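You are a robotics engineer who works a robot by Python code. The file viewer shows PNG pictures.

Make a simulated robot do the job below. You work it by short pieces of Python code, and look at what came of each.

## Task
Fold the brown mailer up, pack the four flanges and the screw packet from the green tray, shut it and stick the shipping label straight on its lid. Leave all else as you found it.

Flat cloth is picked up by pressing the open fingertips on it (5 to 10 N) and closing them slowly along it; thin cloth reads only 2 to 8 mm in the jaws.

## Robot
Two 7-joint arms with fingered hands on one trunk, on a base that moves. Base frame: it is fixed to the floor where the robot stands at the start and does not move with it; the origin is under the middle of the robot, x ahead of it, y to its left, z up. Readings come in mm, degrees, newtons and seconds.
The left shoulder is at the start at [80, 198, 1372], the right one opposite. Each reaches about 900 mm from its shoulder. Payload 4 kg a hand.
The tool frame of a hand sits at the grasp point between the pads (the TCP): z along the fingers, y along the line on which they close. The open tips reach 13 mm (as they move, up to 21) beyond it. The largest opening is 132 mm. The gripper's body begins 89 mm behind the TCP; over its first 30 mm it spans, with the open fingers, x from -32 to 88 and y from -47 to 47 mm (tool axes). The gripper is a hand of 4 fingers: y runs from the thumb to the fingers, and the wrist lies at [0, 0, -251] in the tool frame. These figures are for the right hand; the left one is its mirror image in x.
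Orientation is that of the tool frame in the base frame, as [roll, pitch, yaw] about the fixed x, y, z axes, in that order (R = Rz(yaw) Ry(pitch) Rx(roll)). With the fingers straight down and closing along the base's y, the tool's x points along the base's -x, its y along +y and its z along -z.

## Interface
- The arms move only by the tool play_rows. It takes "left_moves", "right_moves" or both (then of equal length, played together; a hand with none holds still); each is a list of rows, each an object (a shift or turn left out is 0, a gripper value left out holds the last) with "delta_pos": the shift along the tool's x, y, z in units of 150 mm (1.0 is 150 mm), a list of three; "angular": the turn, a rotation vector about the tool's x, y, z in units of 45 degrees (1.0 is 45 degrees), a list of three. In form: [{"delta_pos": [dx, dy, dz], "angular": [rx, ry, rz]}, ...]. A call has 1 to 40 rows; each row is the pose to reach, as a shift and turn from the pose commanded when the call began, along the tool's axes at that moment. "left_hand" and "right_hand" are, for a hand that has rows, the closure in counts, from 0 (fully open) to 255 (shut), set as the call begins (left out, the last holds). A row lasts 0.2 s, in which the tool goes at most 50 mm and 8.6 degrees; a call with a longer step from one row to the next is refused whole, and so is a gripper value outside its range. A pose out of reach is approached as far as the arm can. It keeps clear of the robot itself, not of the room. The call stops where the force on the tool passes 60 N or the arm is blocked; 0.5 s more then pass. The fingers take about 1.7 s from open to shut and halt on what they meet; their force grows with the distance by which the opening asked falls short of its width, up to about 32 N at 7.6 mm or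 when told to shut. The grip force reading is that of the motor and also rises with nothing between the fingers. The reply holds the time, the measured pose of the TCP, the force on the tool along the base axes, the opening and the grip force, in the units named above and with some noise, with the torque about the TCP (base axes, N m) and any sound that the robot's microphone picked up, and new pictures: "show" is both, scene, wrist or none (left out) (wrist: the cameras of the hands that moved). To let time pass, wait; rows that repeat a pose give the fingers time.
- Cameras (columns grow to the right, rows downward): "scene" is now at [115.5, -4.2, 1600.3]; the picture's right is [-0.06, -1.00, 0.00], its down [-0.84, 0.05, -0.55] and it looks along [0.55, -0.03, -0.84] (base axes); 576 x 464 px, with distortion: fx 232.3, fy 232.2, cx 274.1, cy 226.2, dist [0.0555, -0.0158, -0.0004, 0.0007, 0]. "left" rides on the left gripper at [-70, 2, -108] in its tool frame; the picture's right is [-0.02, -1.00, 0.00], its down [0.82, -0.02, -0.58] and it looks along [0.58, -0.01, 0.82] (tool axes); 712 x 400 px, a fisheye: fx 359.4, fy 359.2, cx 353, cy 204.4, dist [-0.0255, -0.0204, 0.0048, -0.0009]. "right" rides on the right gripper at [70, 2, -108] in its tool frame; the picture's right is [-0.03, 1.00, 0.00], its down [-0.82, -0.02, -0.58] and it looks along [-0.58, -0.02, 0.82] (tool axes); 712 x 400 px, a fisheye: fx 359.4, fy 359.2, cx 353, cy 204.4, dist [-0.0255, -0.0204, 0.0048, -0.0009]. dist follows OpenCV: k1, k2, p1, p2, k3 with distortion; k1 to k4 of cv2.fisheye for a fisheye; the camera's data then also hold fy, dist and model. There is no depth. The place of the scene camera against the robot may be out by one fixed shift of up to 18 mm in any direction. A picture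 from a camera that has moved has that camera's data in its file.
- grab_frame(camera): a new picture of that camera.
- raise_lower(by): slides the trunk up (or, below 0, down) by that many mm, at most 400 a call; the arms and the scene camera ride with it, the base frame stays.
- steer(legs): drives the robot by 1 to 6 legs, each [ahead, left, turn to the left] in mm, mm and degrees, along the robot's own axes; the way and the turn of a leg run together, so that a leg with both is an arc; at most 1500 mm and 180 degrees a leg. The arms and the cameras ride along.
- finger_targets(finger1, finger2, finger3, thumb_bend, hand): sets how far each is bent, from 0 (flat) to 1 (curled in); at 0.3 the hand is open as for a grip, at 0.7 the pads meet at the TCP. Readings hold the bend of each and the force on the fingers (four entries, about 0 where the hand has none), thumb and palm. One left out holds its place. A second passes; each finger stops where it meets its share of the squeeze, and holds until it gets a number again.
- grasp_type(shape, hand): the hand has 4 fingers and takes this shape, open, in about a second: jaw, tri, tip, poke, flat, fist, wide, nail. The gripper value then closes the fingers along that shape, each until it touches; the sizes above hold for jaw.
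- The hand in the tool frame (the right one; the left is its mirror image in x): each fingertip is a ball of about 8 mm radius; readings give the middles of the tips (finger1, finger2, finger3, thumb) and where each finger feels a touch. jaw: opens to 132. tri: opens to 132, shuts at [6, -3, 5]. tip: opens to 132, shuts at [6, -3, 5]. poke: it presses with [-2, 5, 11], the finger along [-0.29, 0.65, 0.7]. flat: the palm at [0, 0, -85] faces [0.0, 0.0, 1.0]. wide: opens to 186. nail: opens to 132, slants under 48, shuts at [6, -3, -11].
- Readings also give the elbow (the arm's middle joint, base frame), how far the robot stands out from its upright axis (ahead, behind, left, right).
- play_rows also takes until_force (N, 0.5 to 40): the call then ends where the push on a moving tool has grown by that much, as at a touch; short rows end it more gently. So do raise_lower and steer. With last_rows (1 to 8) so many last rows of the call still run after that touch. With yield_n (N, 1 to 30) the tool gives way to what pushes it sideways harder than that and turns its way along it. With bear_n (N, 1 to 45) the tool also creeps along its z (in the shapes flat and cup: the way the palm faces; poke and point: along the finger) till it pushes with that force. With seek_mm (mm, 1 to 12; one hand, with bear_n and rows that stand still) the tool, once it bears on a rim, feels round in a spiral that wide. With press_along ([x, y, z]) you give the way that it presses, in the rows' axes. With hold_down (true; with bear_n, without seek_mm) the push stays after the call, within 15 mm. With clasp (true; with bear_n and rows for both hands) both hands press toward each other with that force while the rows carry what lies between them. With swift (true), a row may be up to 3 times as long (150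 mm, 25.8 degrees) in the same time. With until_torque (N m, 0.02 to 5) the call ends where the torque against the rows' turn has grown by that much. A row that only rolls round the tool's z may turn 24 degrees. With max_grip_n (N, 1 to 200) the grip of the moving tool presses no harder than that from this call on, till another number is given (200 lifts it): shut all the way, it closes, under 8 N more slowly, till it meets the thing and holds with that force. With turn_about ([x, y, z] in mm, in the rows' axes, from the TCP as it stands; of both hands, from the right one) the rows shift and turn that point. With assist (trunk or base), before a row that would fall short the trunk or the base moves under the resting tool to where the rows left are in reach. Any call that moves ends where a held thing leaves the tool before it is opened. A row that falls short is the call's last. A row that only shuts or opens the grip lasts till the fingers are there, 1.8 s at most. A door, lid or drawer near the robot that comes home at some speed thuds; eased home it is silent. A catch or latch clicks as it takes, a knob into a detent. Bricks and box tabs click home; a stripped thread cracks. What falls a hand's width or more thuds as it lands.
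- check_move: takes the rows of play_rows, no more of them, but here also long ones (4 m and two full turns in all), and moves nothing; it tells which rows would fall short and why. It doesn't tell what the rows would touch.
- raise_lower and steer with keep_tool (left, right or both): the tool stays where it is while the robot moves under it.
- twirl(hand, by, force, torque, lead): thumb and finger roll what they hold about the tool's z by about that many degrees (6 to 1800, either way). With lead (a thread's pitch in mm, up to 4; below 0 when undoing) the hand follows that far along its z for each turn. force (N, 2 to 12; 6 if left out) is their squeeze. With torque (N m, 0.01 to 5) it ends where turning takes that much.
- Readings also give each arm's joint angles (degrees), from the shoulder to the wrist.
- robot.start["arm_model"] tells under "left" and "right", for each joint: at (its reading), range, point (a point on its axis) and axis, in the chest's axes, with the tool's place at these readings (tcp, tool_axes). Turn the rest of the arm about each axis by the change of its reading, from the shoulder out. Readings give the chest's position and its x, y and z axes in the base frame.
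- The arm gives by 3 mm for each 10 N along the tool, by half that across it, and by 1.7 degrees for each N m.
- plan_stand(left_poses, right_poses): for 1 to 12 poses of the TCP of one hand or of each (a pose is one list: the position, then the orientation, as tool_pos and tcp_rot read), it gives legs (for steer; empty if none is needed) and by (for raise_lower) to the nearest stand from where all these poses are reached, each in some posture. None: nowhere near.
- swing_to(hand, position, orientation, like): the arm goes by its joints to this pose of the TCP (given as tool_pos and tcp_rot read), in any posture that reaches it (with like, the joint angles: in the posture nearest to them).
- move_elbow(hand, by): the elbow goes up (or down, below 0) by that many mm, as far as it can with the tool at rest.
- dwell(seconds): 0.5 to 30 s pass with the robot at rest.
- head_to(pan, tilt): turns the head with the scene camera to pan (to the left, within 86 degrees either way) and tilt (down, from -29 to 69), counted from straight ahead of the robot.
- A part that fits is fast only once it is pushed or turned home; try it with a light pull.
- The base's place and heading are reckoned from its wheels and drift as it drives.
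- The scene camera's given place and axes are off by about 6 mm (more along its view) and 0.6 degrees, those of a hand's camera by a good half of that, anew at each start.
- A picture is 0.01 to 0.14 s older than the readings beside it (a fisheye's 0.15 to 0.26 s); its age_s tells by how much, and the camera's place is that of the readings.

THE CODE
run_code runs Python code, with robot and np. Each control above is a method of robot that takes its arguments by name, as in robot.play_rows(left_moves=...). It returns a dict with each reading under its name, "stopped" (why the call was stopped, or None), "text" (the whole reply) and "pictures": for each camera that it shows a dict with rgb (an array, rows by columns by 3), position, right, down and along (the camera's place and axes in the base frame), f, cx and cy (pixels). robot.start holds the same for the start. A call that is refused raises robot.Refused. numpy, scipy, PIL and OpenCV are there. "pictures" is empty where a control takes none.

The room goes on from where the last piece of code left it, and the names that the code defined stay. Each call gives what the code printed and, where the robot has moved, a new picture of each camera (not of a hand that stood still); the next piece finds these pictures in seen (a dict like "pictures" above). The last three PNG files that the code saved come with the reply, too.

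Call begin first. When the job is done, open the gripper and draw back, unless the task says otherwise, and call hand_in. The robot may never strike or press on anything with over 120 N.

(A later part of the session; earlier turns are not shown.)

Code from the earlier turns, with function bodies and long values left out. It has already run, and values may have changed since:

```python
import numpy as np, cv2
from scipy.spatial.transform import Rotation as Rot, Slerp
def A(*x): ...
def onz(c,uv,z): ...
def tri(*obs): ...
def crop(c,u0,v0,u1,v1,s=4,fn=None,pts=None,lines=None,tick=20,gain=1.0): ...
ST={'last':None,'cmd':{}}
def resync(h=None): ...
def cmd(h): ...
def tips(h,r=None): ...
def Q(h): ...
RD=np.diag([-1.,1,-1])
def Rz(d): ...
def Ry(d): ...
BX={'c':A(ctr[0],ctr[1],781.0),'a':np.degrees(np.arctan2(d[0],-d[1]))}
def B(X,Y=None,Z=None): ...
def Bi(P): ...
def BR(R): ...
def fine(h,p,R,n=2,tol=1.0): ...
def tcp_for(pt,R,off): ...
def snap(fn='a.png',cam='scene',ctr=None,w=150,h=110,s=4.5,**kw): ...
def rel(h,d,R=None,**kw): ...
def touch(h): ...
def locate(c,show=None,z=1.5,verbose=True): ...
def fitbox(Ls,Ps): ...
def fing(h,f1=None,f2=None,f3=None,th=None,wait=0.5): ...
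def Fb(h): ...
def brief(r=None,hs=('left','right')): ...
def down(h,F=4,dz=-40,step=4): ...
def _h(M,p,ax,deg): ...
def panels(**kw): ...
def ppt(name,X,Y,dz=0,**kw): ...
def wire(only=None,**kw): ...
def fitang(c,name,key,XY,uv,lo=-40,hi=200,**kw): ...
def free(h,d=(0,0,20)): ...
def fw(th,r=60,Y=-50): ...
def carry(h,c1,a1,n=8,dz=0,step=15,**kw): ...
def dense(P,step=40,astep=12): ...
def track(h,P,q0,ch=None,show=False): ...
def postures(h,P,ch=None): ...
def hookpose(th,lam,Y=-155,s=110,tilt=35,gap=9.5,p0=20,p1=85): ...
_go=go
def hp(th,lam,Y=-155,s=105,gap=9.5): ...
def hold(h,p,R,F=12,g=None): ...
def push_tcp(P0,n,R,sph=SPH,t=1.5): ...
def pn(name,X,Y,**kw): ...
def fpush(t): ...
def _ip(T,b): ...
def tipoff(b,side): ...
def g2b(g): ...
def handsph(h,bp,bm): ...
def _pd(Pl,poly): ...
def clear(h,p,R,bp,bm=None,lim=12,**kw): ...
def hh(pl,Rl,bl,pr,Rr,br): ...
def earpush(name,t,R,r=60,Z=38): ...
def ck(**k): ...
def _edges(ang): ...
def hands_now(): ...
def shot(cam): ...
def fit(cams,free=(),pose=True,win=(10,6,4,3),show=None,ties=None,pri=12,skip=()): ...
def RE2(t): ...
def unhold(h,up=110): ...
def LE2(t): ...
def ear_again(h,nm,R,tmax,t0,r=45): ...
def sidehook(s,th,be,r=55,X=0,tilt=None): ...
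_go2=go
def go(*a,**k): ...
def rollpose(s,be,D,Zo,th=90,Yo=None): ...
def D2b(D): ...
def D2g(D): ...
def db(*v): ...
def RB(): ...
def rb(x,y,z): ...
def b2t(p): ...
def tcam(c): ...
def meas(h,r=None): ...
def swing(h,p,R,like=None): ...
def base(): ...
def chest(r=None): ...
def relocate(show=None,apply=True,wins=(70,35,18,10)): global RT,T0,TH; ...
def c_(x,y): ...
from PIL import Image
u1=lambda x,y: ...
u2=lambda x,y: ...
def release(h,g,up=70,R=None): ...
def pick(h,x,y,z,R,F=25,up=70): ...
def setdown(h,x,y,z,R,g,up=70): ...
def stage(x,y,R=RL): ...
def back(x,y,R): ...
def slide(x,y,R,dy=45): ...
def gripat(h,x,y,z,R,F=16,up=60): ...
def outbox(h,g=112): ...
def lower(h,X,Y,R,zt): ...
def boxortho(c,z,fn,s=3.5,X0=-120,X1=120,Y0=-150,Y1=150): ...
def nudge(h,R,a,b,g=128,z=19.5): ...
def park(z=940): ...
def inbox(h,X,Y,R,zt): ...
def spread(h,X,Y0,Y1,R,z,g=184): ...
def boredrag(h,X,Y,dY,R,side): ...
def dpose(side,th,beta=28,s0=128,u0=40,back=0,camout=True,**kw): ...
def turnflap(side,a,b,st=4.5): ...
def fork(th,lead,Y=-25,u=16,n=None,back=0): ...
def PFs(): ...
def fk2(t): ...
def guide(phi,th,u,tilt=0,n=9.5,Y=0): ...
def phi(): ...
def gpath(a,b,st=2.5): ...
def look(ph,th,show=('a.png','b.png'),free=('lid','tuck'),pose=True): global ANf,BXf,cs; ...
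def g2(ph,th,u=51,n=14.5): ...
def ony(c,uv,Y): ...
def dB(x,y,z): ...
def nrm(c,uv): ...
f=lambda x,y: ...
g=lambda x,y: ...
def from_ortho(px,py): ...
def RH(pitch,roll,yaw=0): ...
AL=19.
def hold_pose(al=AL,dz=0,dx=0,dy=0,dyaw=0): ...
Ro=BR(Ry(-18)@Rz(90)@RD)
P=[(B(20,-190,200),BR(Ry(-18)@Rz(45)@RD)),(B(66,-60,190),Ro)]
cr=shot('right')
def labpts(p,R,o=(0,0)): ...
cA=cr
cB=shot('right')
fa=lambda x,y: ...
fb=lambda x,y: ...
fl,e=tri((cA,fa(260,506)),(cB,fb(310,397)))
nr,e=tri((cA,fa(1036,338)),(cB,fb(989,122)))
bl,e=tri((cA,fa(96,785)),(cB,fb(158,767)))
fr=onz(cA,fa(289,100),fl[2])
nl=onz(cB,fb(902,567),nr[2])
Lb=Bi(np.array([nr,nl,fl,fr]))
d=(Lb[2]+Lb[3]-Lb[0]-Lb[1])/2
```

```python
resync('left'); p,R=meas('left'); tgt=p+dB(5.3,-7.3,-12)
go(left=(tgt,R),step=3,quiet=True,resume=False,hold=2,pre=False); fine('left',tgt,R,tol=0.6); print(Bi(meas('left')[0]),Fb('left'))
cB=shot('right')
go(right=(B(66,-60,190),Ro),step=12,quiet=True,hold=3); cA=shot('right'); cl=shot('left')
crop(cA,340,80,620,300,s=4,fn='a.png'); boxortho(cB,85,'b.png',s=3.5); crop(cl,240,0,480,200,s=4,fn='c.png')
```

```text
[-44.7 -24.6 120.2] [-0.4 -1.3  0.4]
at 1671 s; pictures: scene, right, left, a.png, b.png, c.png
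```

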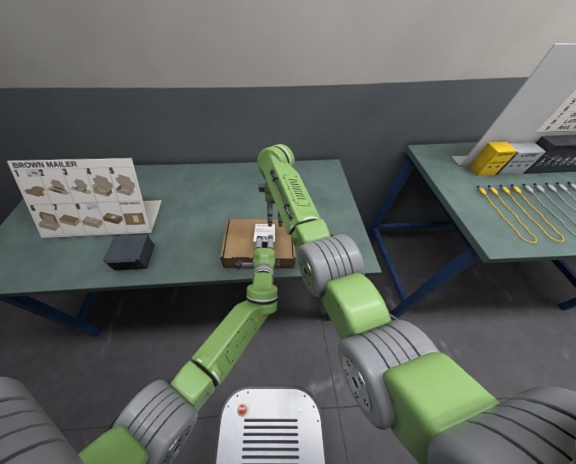

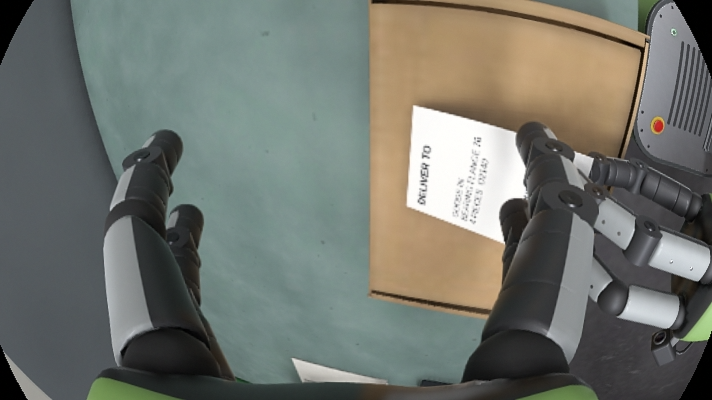

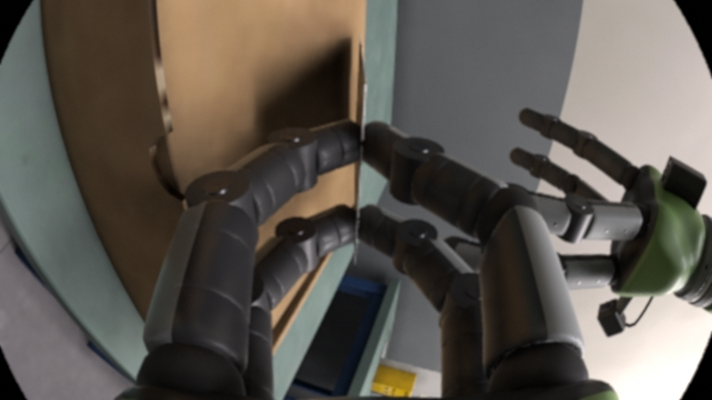

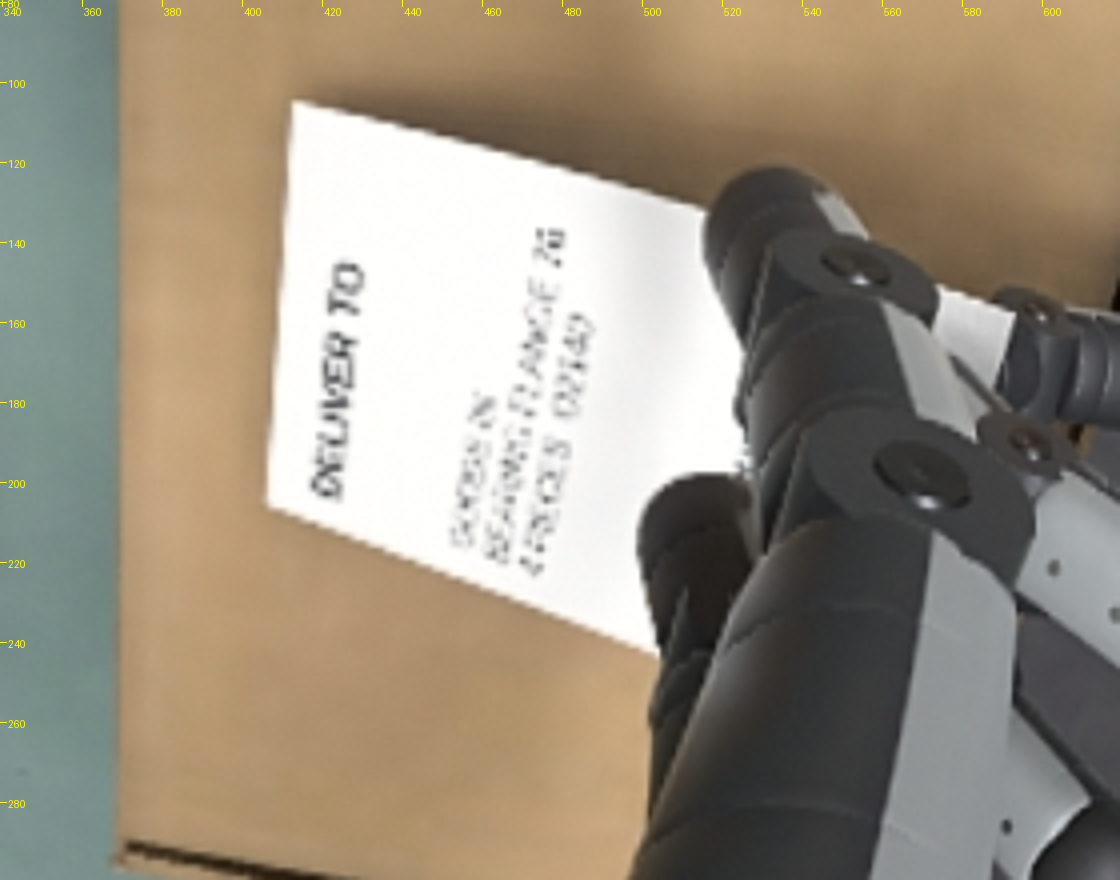

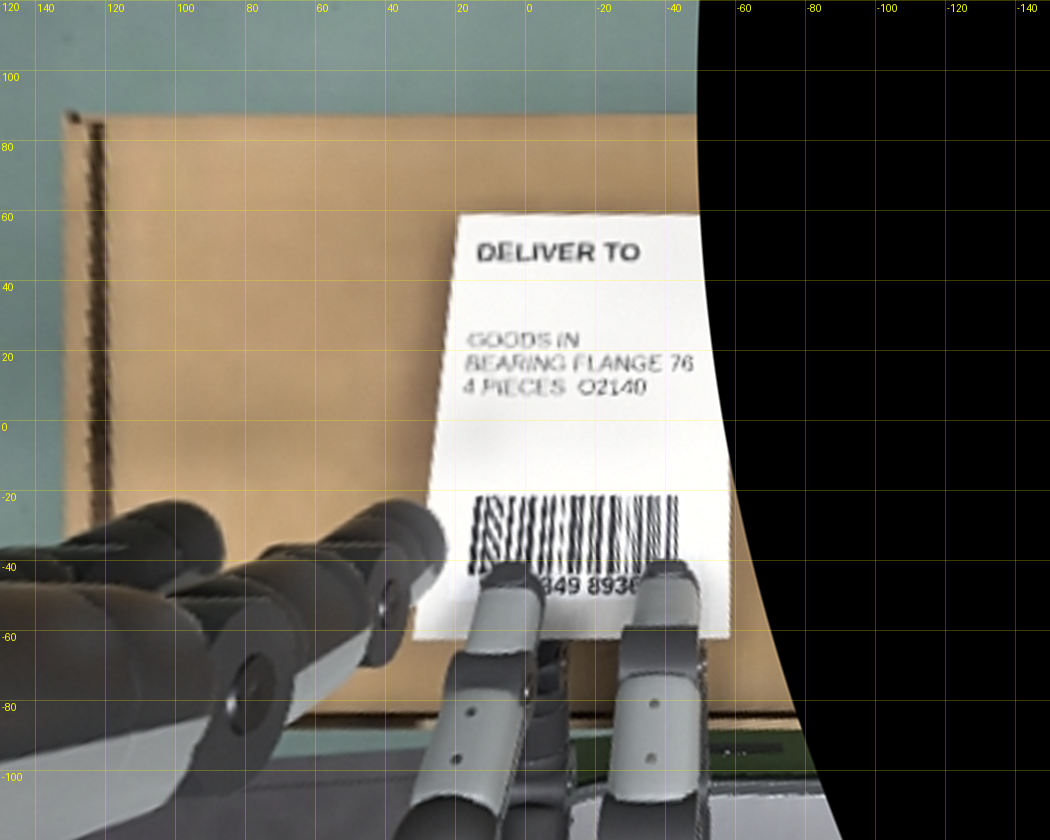

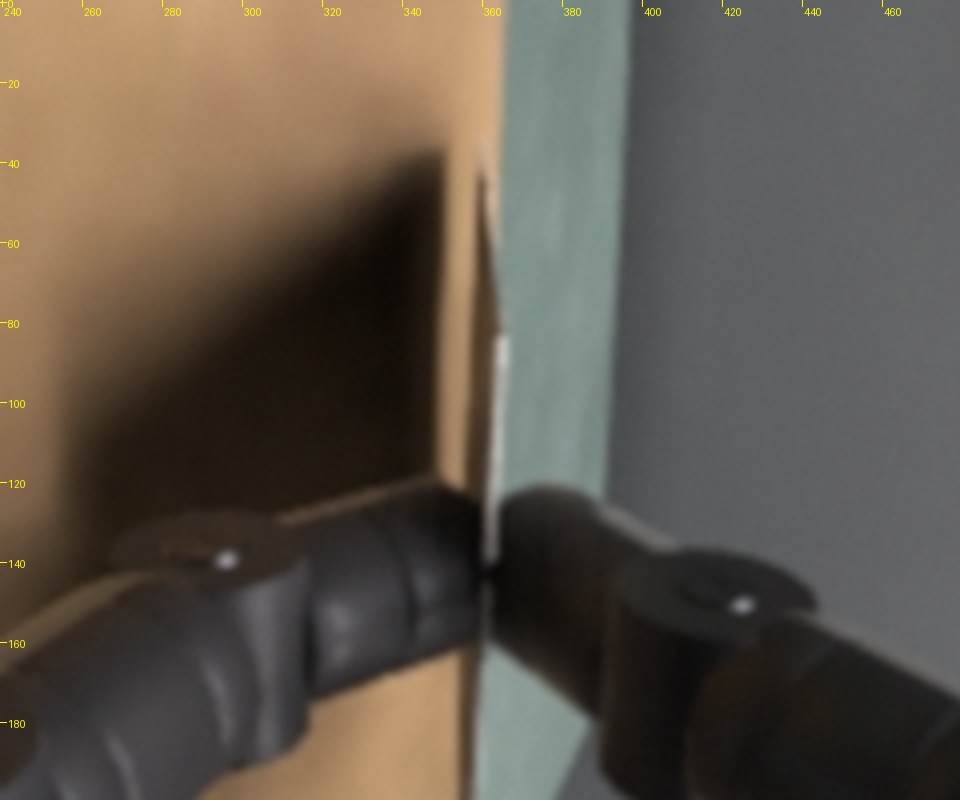

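```python
go(right=(None,None),rg=245,hold=8,quiet=True,max_grip_n=10)
go(right=[(B(58,-19,150),Ro),(B(53,-19,116),Ro)],step=10,quiet=True,hold=1); fine('right',B(53,-19,114),Ro)
p,R=cmd('left'); r=go(left=(p+A(0,0,-5),R),step=1,hold=2,quiet=True,resume=False,pre=False); print(Bi(meas('left')[0]),Fb('left')); brief(r,['left'])
cl=shot('left'); crop(cl,240,0,480,200,s=4,fn='c.png'); cr=shot('right'); crop(cr,220,60,620,330,s=2.8,fn='a.png')
```

```text
[-47.1 -25.1 115.1] [ 0.   0.1 -0.1]
  TEXT: stops so far: 8
  L p [ 596.6 -428.7  896.1] box [-47.1 -25.1 115.1] F [ 0.   0.1 -0.1] w 0.0 ff [15.3, 12.2, 12.4, 0.0, 15.3, 0.0]
at 1681 s; pictures: scene, right, left, c.png, a.png
```

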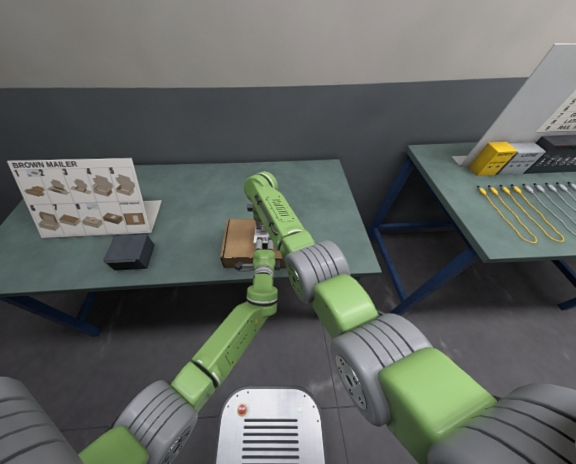

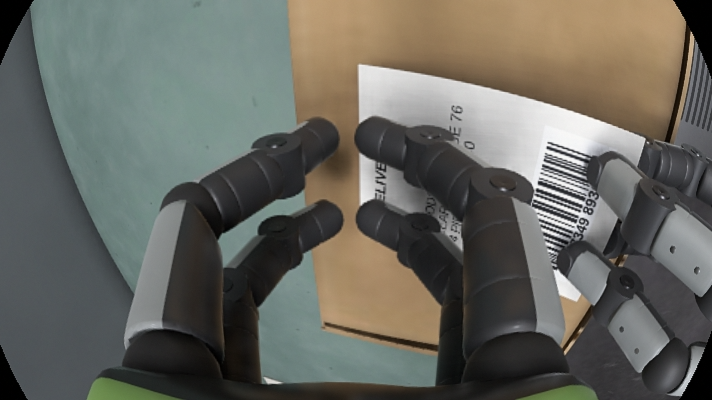

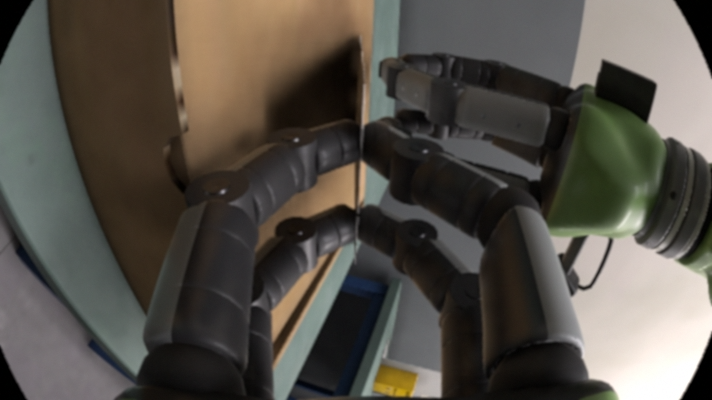

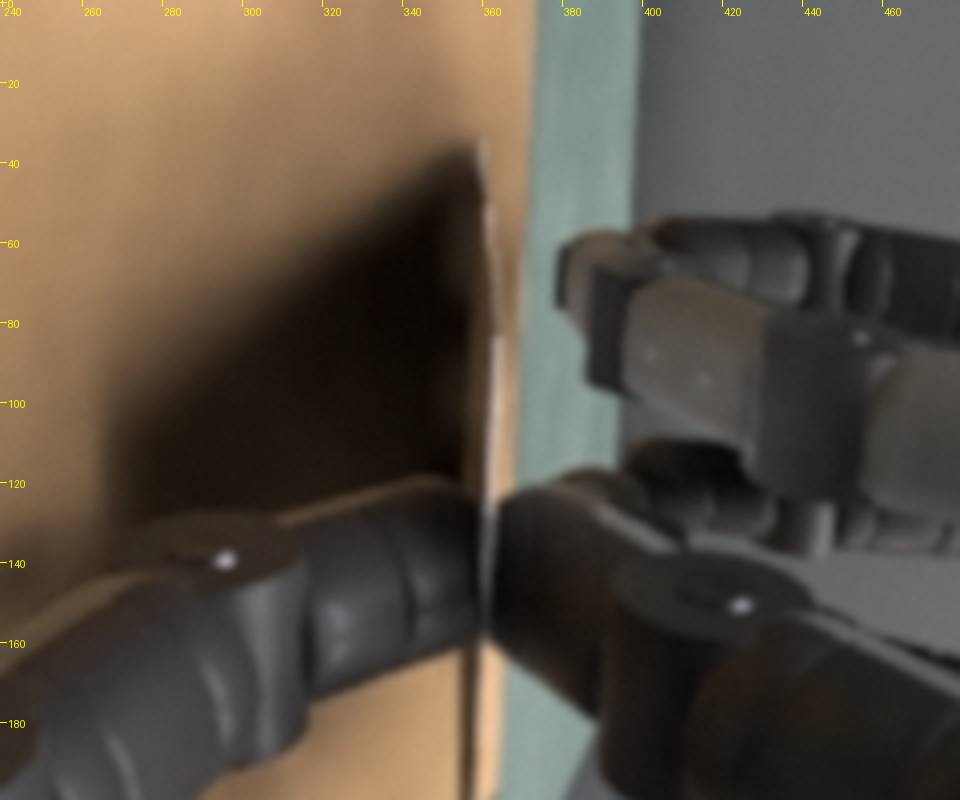

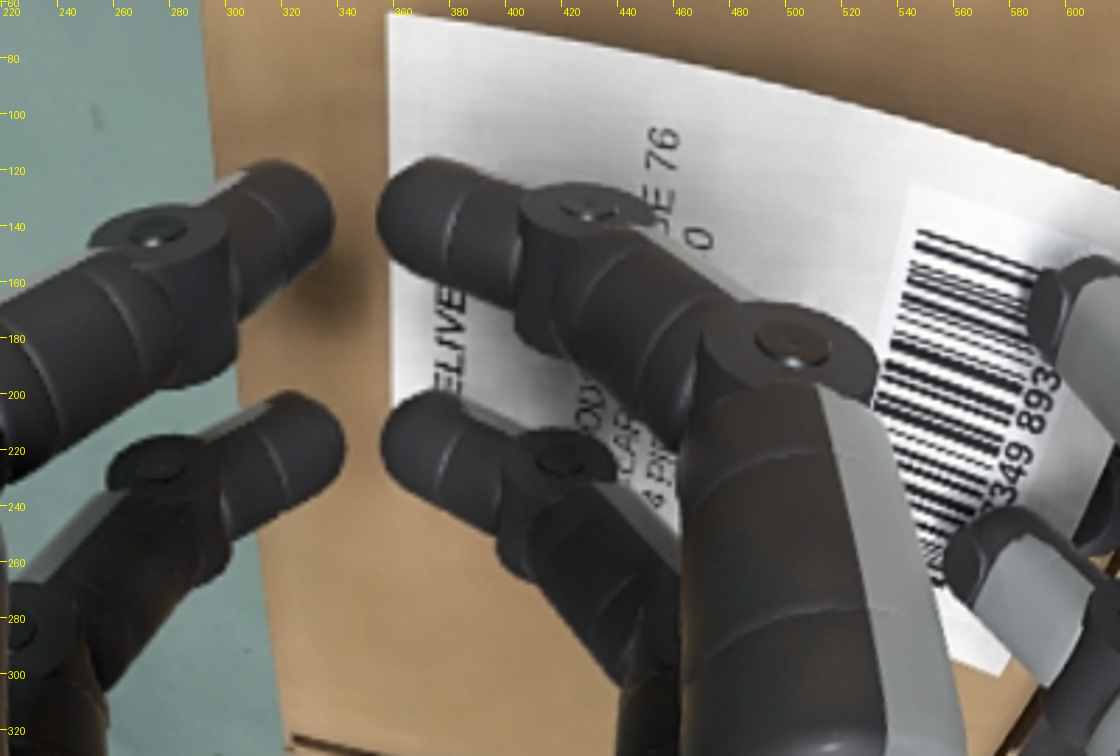

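```python
import inspect
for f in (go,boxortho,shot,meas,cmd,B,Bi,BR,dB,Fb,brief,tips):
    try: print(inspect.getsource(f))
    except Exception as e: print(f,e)
print(BX)
for h in ('left','right'):
    print(h, cmd(h)[0], meas(h)[0], Bi(meas(h)[0]))
```

```text
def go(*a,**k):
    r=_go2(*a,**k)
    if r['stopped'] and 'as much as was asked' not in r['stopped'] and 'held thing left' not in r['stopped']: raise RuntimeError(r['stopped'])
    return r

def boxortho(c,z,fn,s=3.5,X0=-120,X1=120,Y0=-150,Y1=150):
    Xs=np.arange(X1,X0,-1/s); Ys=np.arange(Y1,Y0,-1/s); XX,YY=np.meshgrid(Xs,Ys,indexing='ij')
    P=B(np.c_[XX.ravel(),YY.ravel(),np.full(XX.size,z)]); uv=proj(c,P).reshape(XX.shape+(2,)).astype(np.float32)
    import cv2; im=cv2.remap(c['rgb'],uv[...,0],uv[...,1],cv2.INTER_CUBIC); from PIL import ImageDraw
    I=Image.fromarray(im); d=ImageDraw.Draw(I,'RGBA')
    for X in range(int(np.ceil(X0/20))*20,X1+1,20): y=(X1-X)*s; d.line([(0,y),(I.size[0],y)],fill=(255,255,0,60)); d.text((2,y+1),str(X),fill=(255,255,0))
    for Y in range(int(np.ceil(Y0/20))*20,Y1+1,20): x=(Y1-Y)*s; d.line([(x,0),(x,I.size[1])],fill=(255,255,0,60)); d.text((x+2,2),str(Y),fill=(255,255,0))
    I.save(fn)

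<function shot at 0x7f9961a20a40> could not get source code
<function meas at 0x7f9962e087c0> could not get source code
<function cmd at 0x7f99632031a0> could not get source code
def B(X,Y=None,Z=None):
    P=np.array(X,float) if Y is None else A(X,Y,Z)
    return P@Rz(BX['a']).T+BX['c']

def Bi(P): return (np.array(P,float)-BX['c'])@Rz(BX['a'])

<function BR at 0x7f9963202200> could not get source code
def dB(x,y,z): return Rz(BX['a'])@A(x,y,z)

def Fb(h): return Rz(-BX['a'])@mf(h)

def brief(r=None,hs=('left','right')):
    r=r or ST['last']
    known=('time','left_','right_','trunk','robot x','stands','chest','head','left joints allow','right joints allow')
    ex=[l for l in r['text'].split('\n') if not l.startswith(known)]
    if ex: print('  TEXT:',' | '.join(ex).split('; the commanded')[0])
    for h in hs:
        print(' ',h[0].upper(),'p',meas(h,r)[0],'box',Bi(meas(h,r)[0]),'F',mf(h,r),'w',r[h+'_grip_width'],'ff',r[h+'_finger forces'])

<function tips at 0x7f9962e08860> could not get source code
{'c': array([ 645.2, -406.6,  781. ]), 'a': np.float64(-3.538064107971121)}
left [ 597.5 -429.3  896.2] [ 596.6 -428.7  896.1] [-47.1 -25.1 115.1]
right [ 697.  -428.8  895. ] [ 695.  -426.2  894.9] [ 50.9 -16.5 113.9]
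at 1681 s; pictures: none, as the robot has not moved
```

```python
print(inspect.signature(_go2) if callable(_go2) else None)
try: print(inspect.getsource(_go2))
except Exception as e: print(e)
for cam in ('scene','left','right'):
    c=shot(cam); Image.fromarray(c['rgb']).resize((c['rgb'].shape[1]*2,c['rgb'].shape[0]*2),Image.LANCZOS).save(cam+'_x.png')
print(ST['last']['text'])
```

```text
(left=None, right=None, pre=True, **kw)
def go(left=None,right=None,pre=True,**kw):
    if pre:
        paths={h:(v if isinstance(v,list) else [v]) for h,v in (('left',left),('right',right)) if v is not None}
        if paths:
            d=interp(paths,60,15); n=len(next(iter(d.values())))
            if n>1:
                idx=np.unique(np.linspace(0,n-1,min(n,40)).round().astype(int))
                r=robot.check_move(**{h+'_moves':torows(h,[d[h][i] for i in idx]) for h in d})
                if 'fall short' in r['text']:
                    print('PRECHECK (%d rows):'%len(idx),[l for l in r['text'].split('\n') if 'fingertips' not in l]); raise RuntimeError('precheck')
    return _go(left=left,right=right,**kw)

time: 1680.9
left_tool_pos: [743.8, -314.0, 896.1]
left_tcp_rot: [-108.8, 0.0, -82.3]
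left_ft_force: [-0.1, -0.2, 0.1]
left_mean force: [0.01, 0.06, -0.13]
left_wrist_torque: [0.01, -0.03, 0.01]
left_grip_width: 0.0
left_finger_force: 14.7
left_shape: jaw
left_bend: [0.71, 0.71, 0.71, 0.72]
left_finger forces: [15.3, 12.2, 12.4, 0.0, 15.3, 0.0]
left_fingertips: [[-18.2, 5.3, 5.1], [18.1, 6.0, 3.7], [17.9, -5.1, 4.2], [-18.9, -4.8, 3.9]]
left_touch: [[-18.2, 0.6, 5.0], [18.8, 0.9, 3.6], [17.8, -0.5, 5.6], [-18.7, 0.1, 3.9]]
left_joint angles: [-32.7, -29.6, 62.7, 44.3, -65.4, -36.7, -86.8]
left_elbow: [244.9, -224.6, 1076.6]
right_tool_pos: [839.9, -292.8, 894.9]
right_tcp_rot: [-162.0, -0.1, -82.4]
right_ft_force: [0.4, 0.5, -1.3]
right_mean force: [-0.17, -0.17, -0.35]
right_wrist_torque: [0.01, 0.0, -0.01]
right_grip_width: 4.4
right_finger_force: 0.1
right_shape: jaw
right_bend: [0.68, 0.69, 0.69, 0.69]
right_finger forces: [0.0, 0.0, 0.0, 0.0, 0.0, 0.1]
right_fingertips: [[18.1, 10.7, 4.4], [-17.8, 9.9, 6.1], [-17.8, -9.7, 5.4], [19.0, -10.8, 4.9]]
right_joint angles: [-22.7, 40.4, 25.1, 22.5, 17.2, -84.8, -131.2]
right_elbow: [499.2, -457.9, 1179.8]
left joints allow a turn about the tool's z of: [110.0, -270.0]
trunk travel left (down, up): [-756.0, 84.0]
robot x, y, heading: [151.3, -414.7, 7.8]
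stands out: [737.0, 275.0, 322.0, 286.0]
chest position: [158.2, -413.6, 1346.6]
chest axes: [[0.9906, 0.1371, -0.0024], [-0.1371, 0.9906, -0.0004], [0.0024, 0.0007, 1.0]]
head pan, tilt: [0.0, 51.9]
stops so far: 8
at 1681 s; pictures: scene_x.png, left_x.png, right_x.png
```

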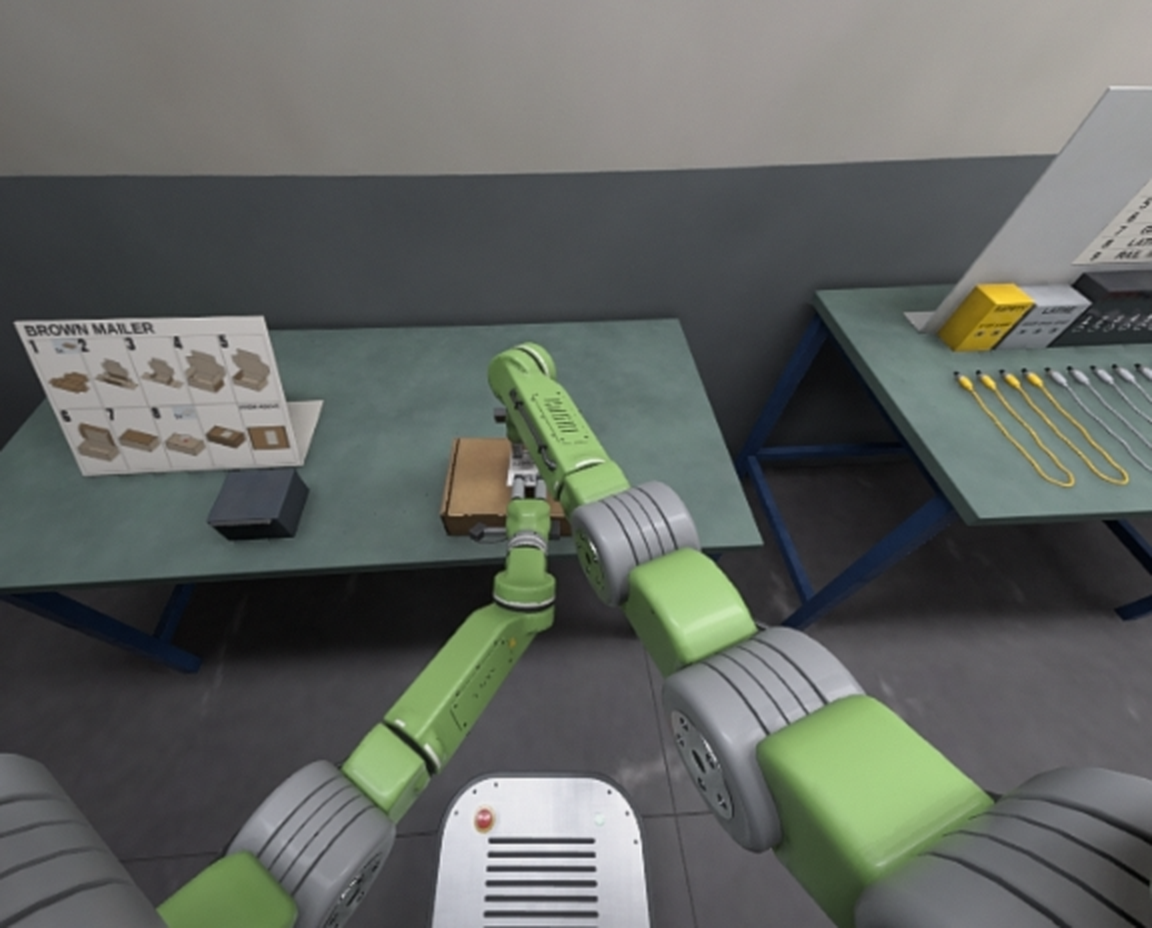

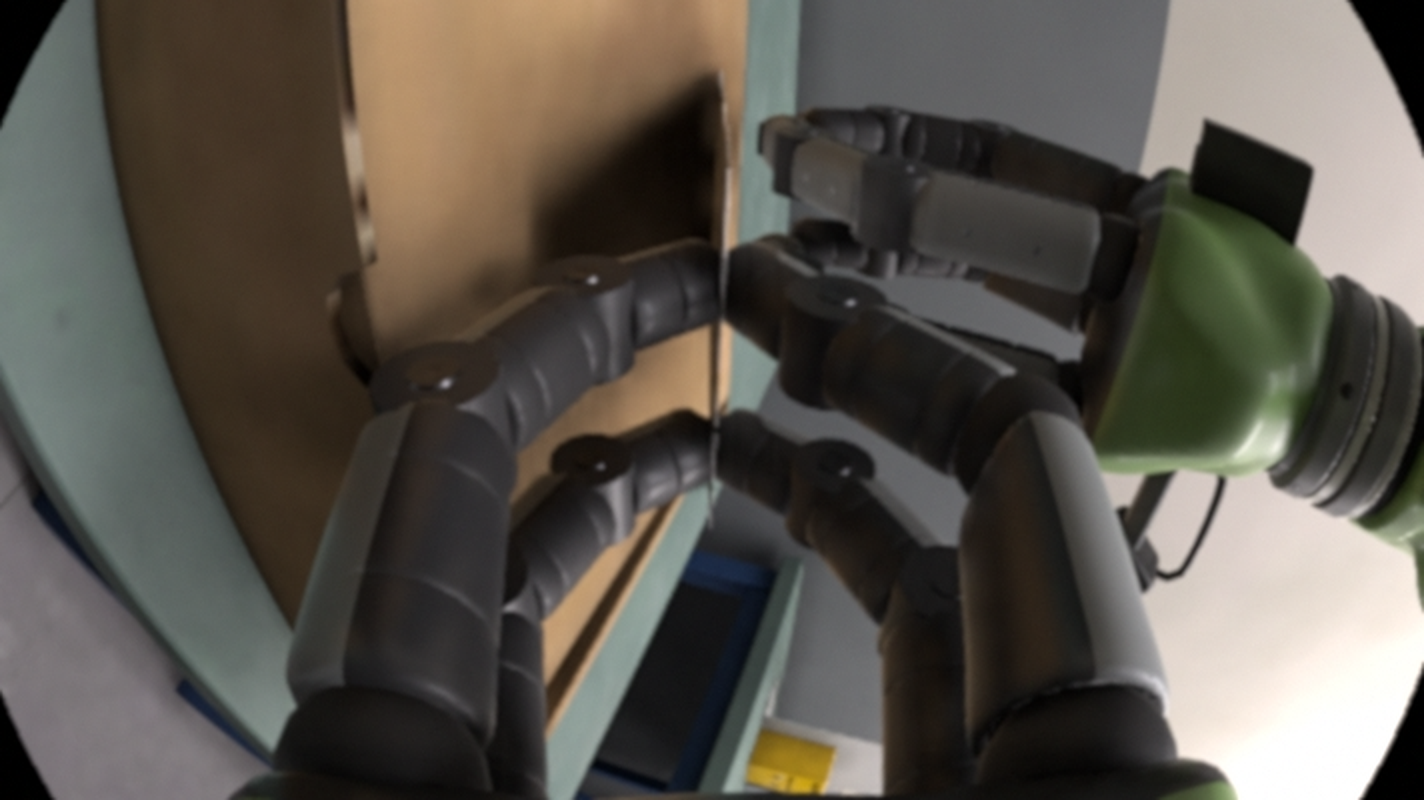

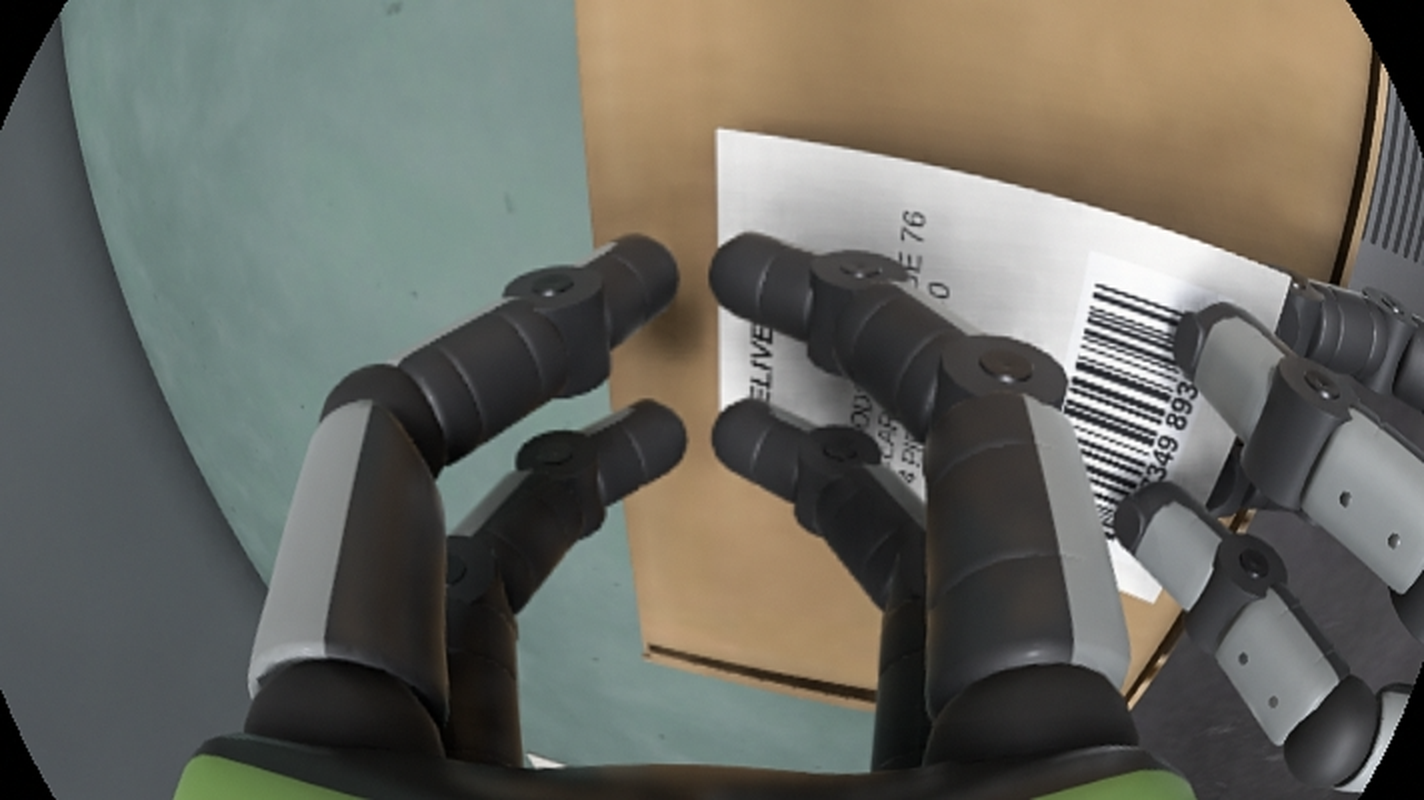

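```python
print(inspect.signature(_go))
p,R=cmd('right')
go(right=(p+A(0,0,-9),R),step=3,pre=False,until_force=2.0)
brief()
p,R=cmd('right')
go(right=(p+A(0,0,-9),R),step=1.0,pre=False,until_force=2.0)
brief()
for cam in ('left','right'):
    c=shot(cam); Image.fromarray(c['rgb']).resize((c['rgb'].shape[1]*2,c['rgb'].shape[0]*2),Image.LANCZOS).save(cam+'_x.png')
```

```text
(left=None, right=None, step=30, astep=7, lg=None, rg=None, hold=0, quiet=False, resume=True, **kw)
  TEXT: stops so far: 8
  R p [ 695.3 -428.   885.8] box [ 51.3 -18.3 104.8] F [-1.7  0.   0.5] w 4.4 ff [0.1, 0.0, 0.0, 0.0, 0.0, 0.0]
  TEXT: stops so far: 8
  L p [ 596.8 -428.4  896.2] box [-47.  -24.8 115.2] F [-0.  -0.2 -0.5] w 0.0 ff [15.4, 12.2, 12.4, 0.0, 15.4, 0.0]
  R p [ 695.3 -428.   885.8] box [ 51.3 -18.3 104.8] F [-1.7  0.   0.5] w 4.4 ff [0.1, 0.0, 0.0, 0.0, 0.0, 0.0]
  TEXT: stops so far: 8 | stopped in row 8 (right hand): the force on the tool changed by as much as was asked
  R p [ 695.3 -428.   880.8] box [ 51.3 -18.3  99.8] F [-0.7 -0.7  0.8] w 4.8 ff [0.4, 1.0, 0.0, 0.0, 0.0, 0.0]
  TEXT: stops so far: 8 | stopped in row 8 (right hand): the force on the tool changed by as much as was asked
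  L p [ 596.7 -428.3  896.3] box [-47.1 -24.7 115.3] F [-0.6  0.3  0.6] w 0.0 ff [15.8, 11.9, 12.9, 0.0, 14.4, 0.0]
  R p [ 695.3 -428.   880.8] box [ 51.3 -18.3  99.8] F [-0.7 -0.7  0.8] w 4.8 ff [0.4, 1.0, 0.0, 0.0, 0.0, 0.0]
at 1684 s; pictures: scene, right, left_x.png, right_x.png
```

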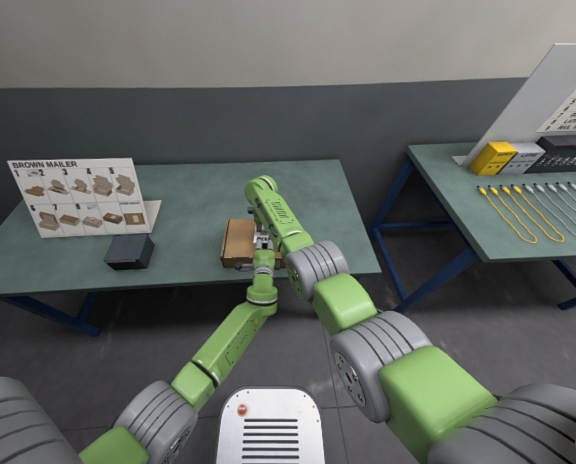

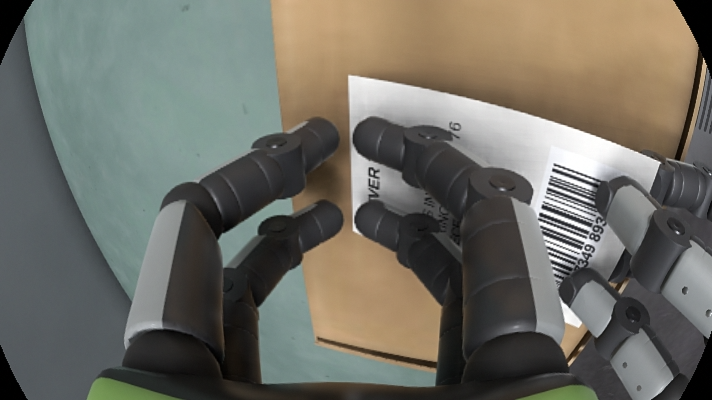

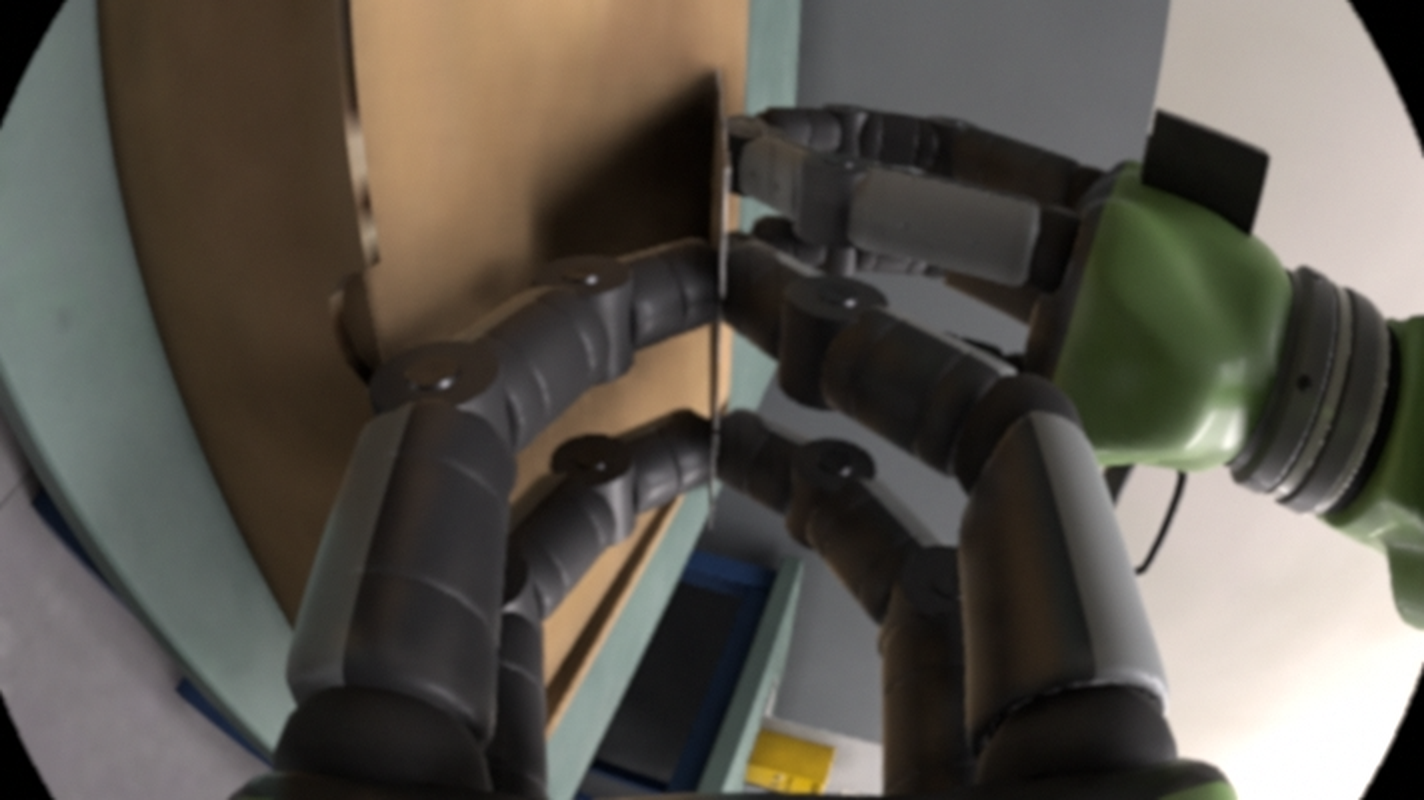

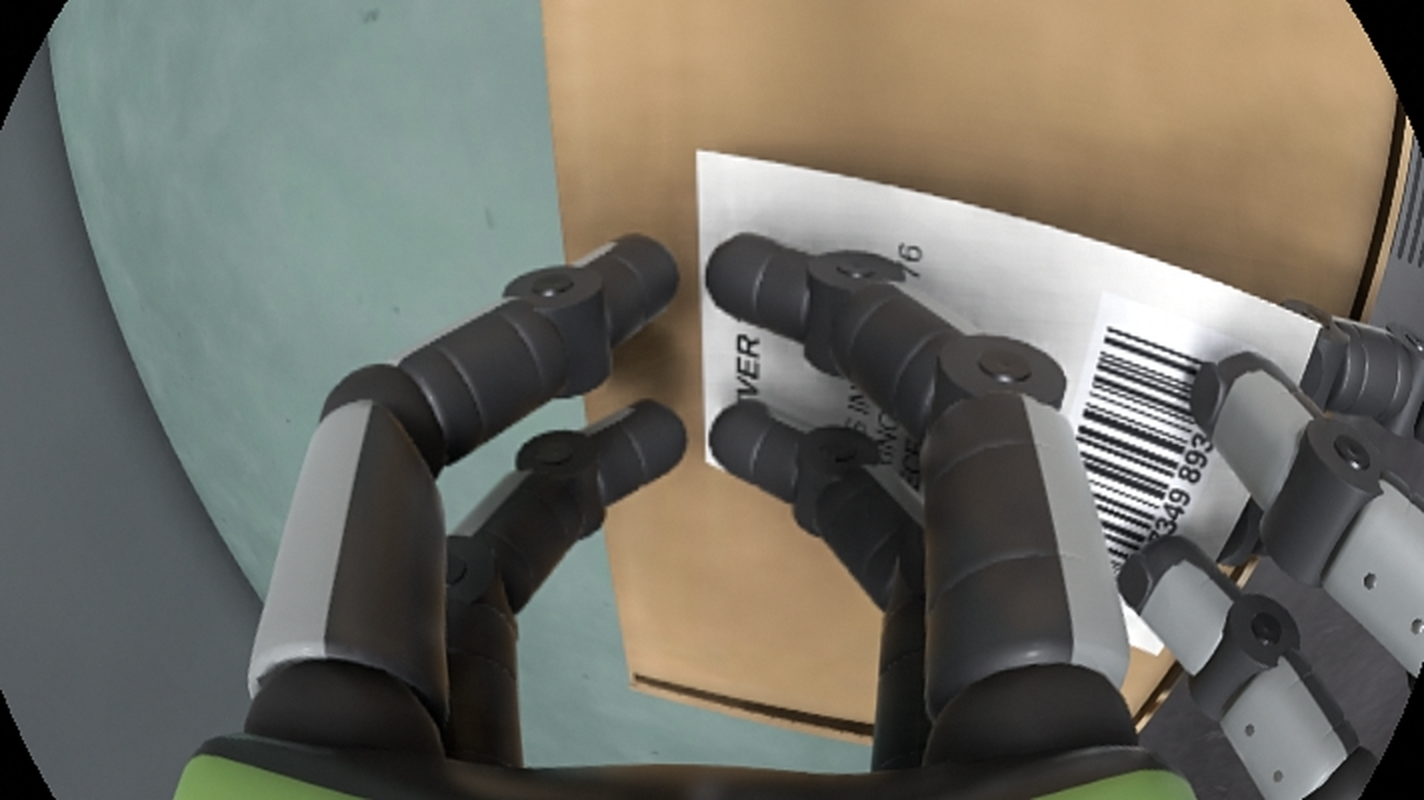

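```python
pa=list(map(float,cmd('right')[1].T@A(0,0,-1)))
go(right=(None,None),hold=6,bear_n=4,hold_down=True,press_along=pa,pre=False)
brief()
for cam in ('left','right'):
    c=shot(cam); Image.fromarray(c['rgb']).resize((c['rgb'].shape[1]*2,c['rgb'].shape[0]*2),Image.LANCZOS).save(cam+'_x.png')
boxortho(c,80,'o.png')
```

```text
TEXT: stops so far: 8
  R p [ 695.8 -427.6  880.7] box [ 51.7 -17.9  99.7] F [ 0.5 -0.4  3.2] w 4.7 ff [1.1, 3.4, 0.0, 0.0, 0.1, 0.0]
  TEXT: stops so far: 8
  L p [ 596.5 -428.1  896.3] box [-47.3 -24.5 115.3] F [-0.2  0.3 -0.6] w 0.0 ff [15.8, 11.9, 12.9, 0.1, 14.1, 0.1]
  R p [ 695.8 -427.6  880.7] box [ 51.7 -17.9  99.7] F [ 0.5 -0.4  3.2] w 4.7 ff [1.1, 3.4, 0.0, 0.0, 0.1, 0.0]
at 1686 s; pictures: scene, left_x.png, right_x.png, o.png
```

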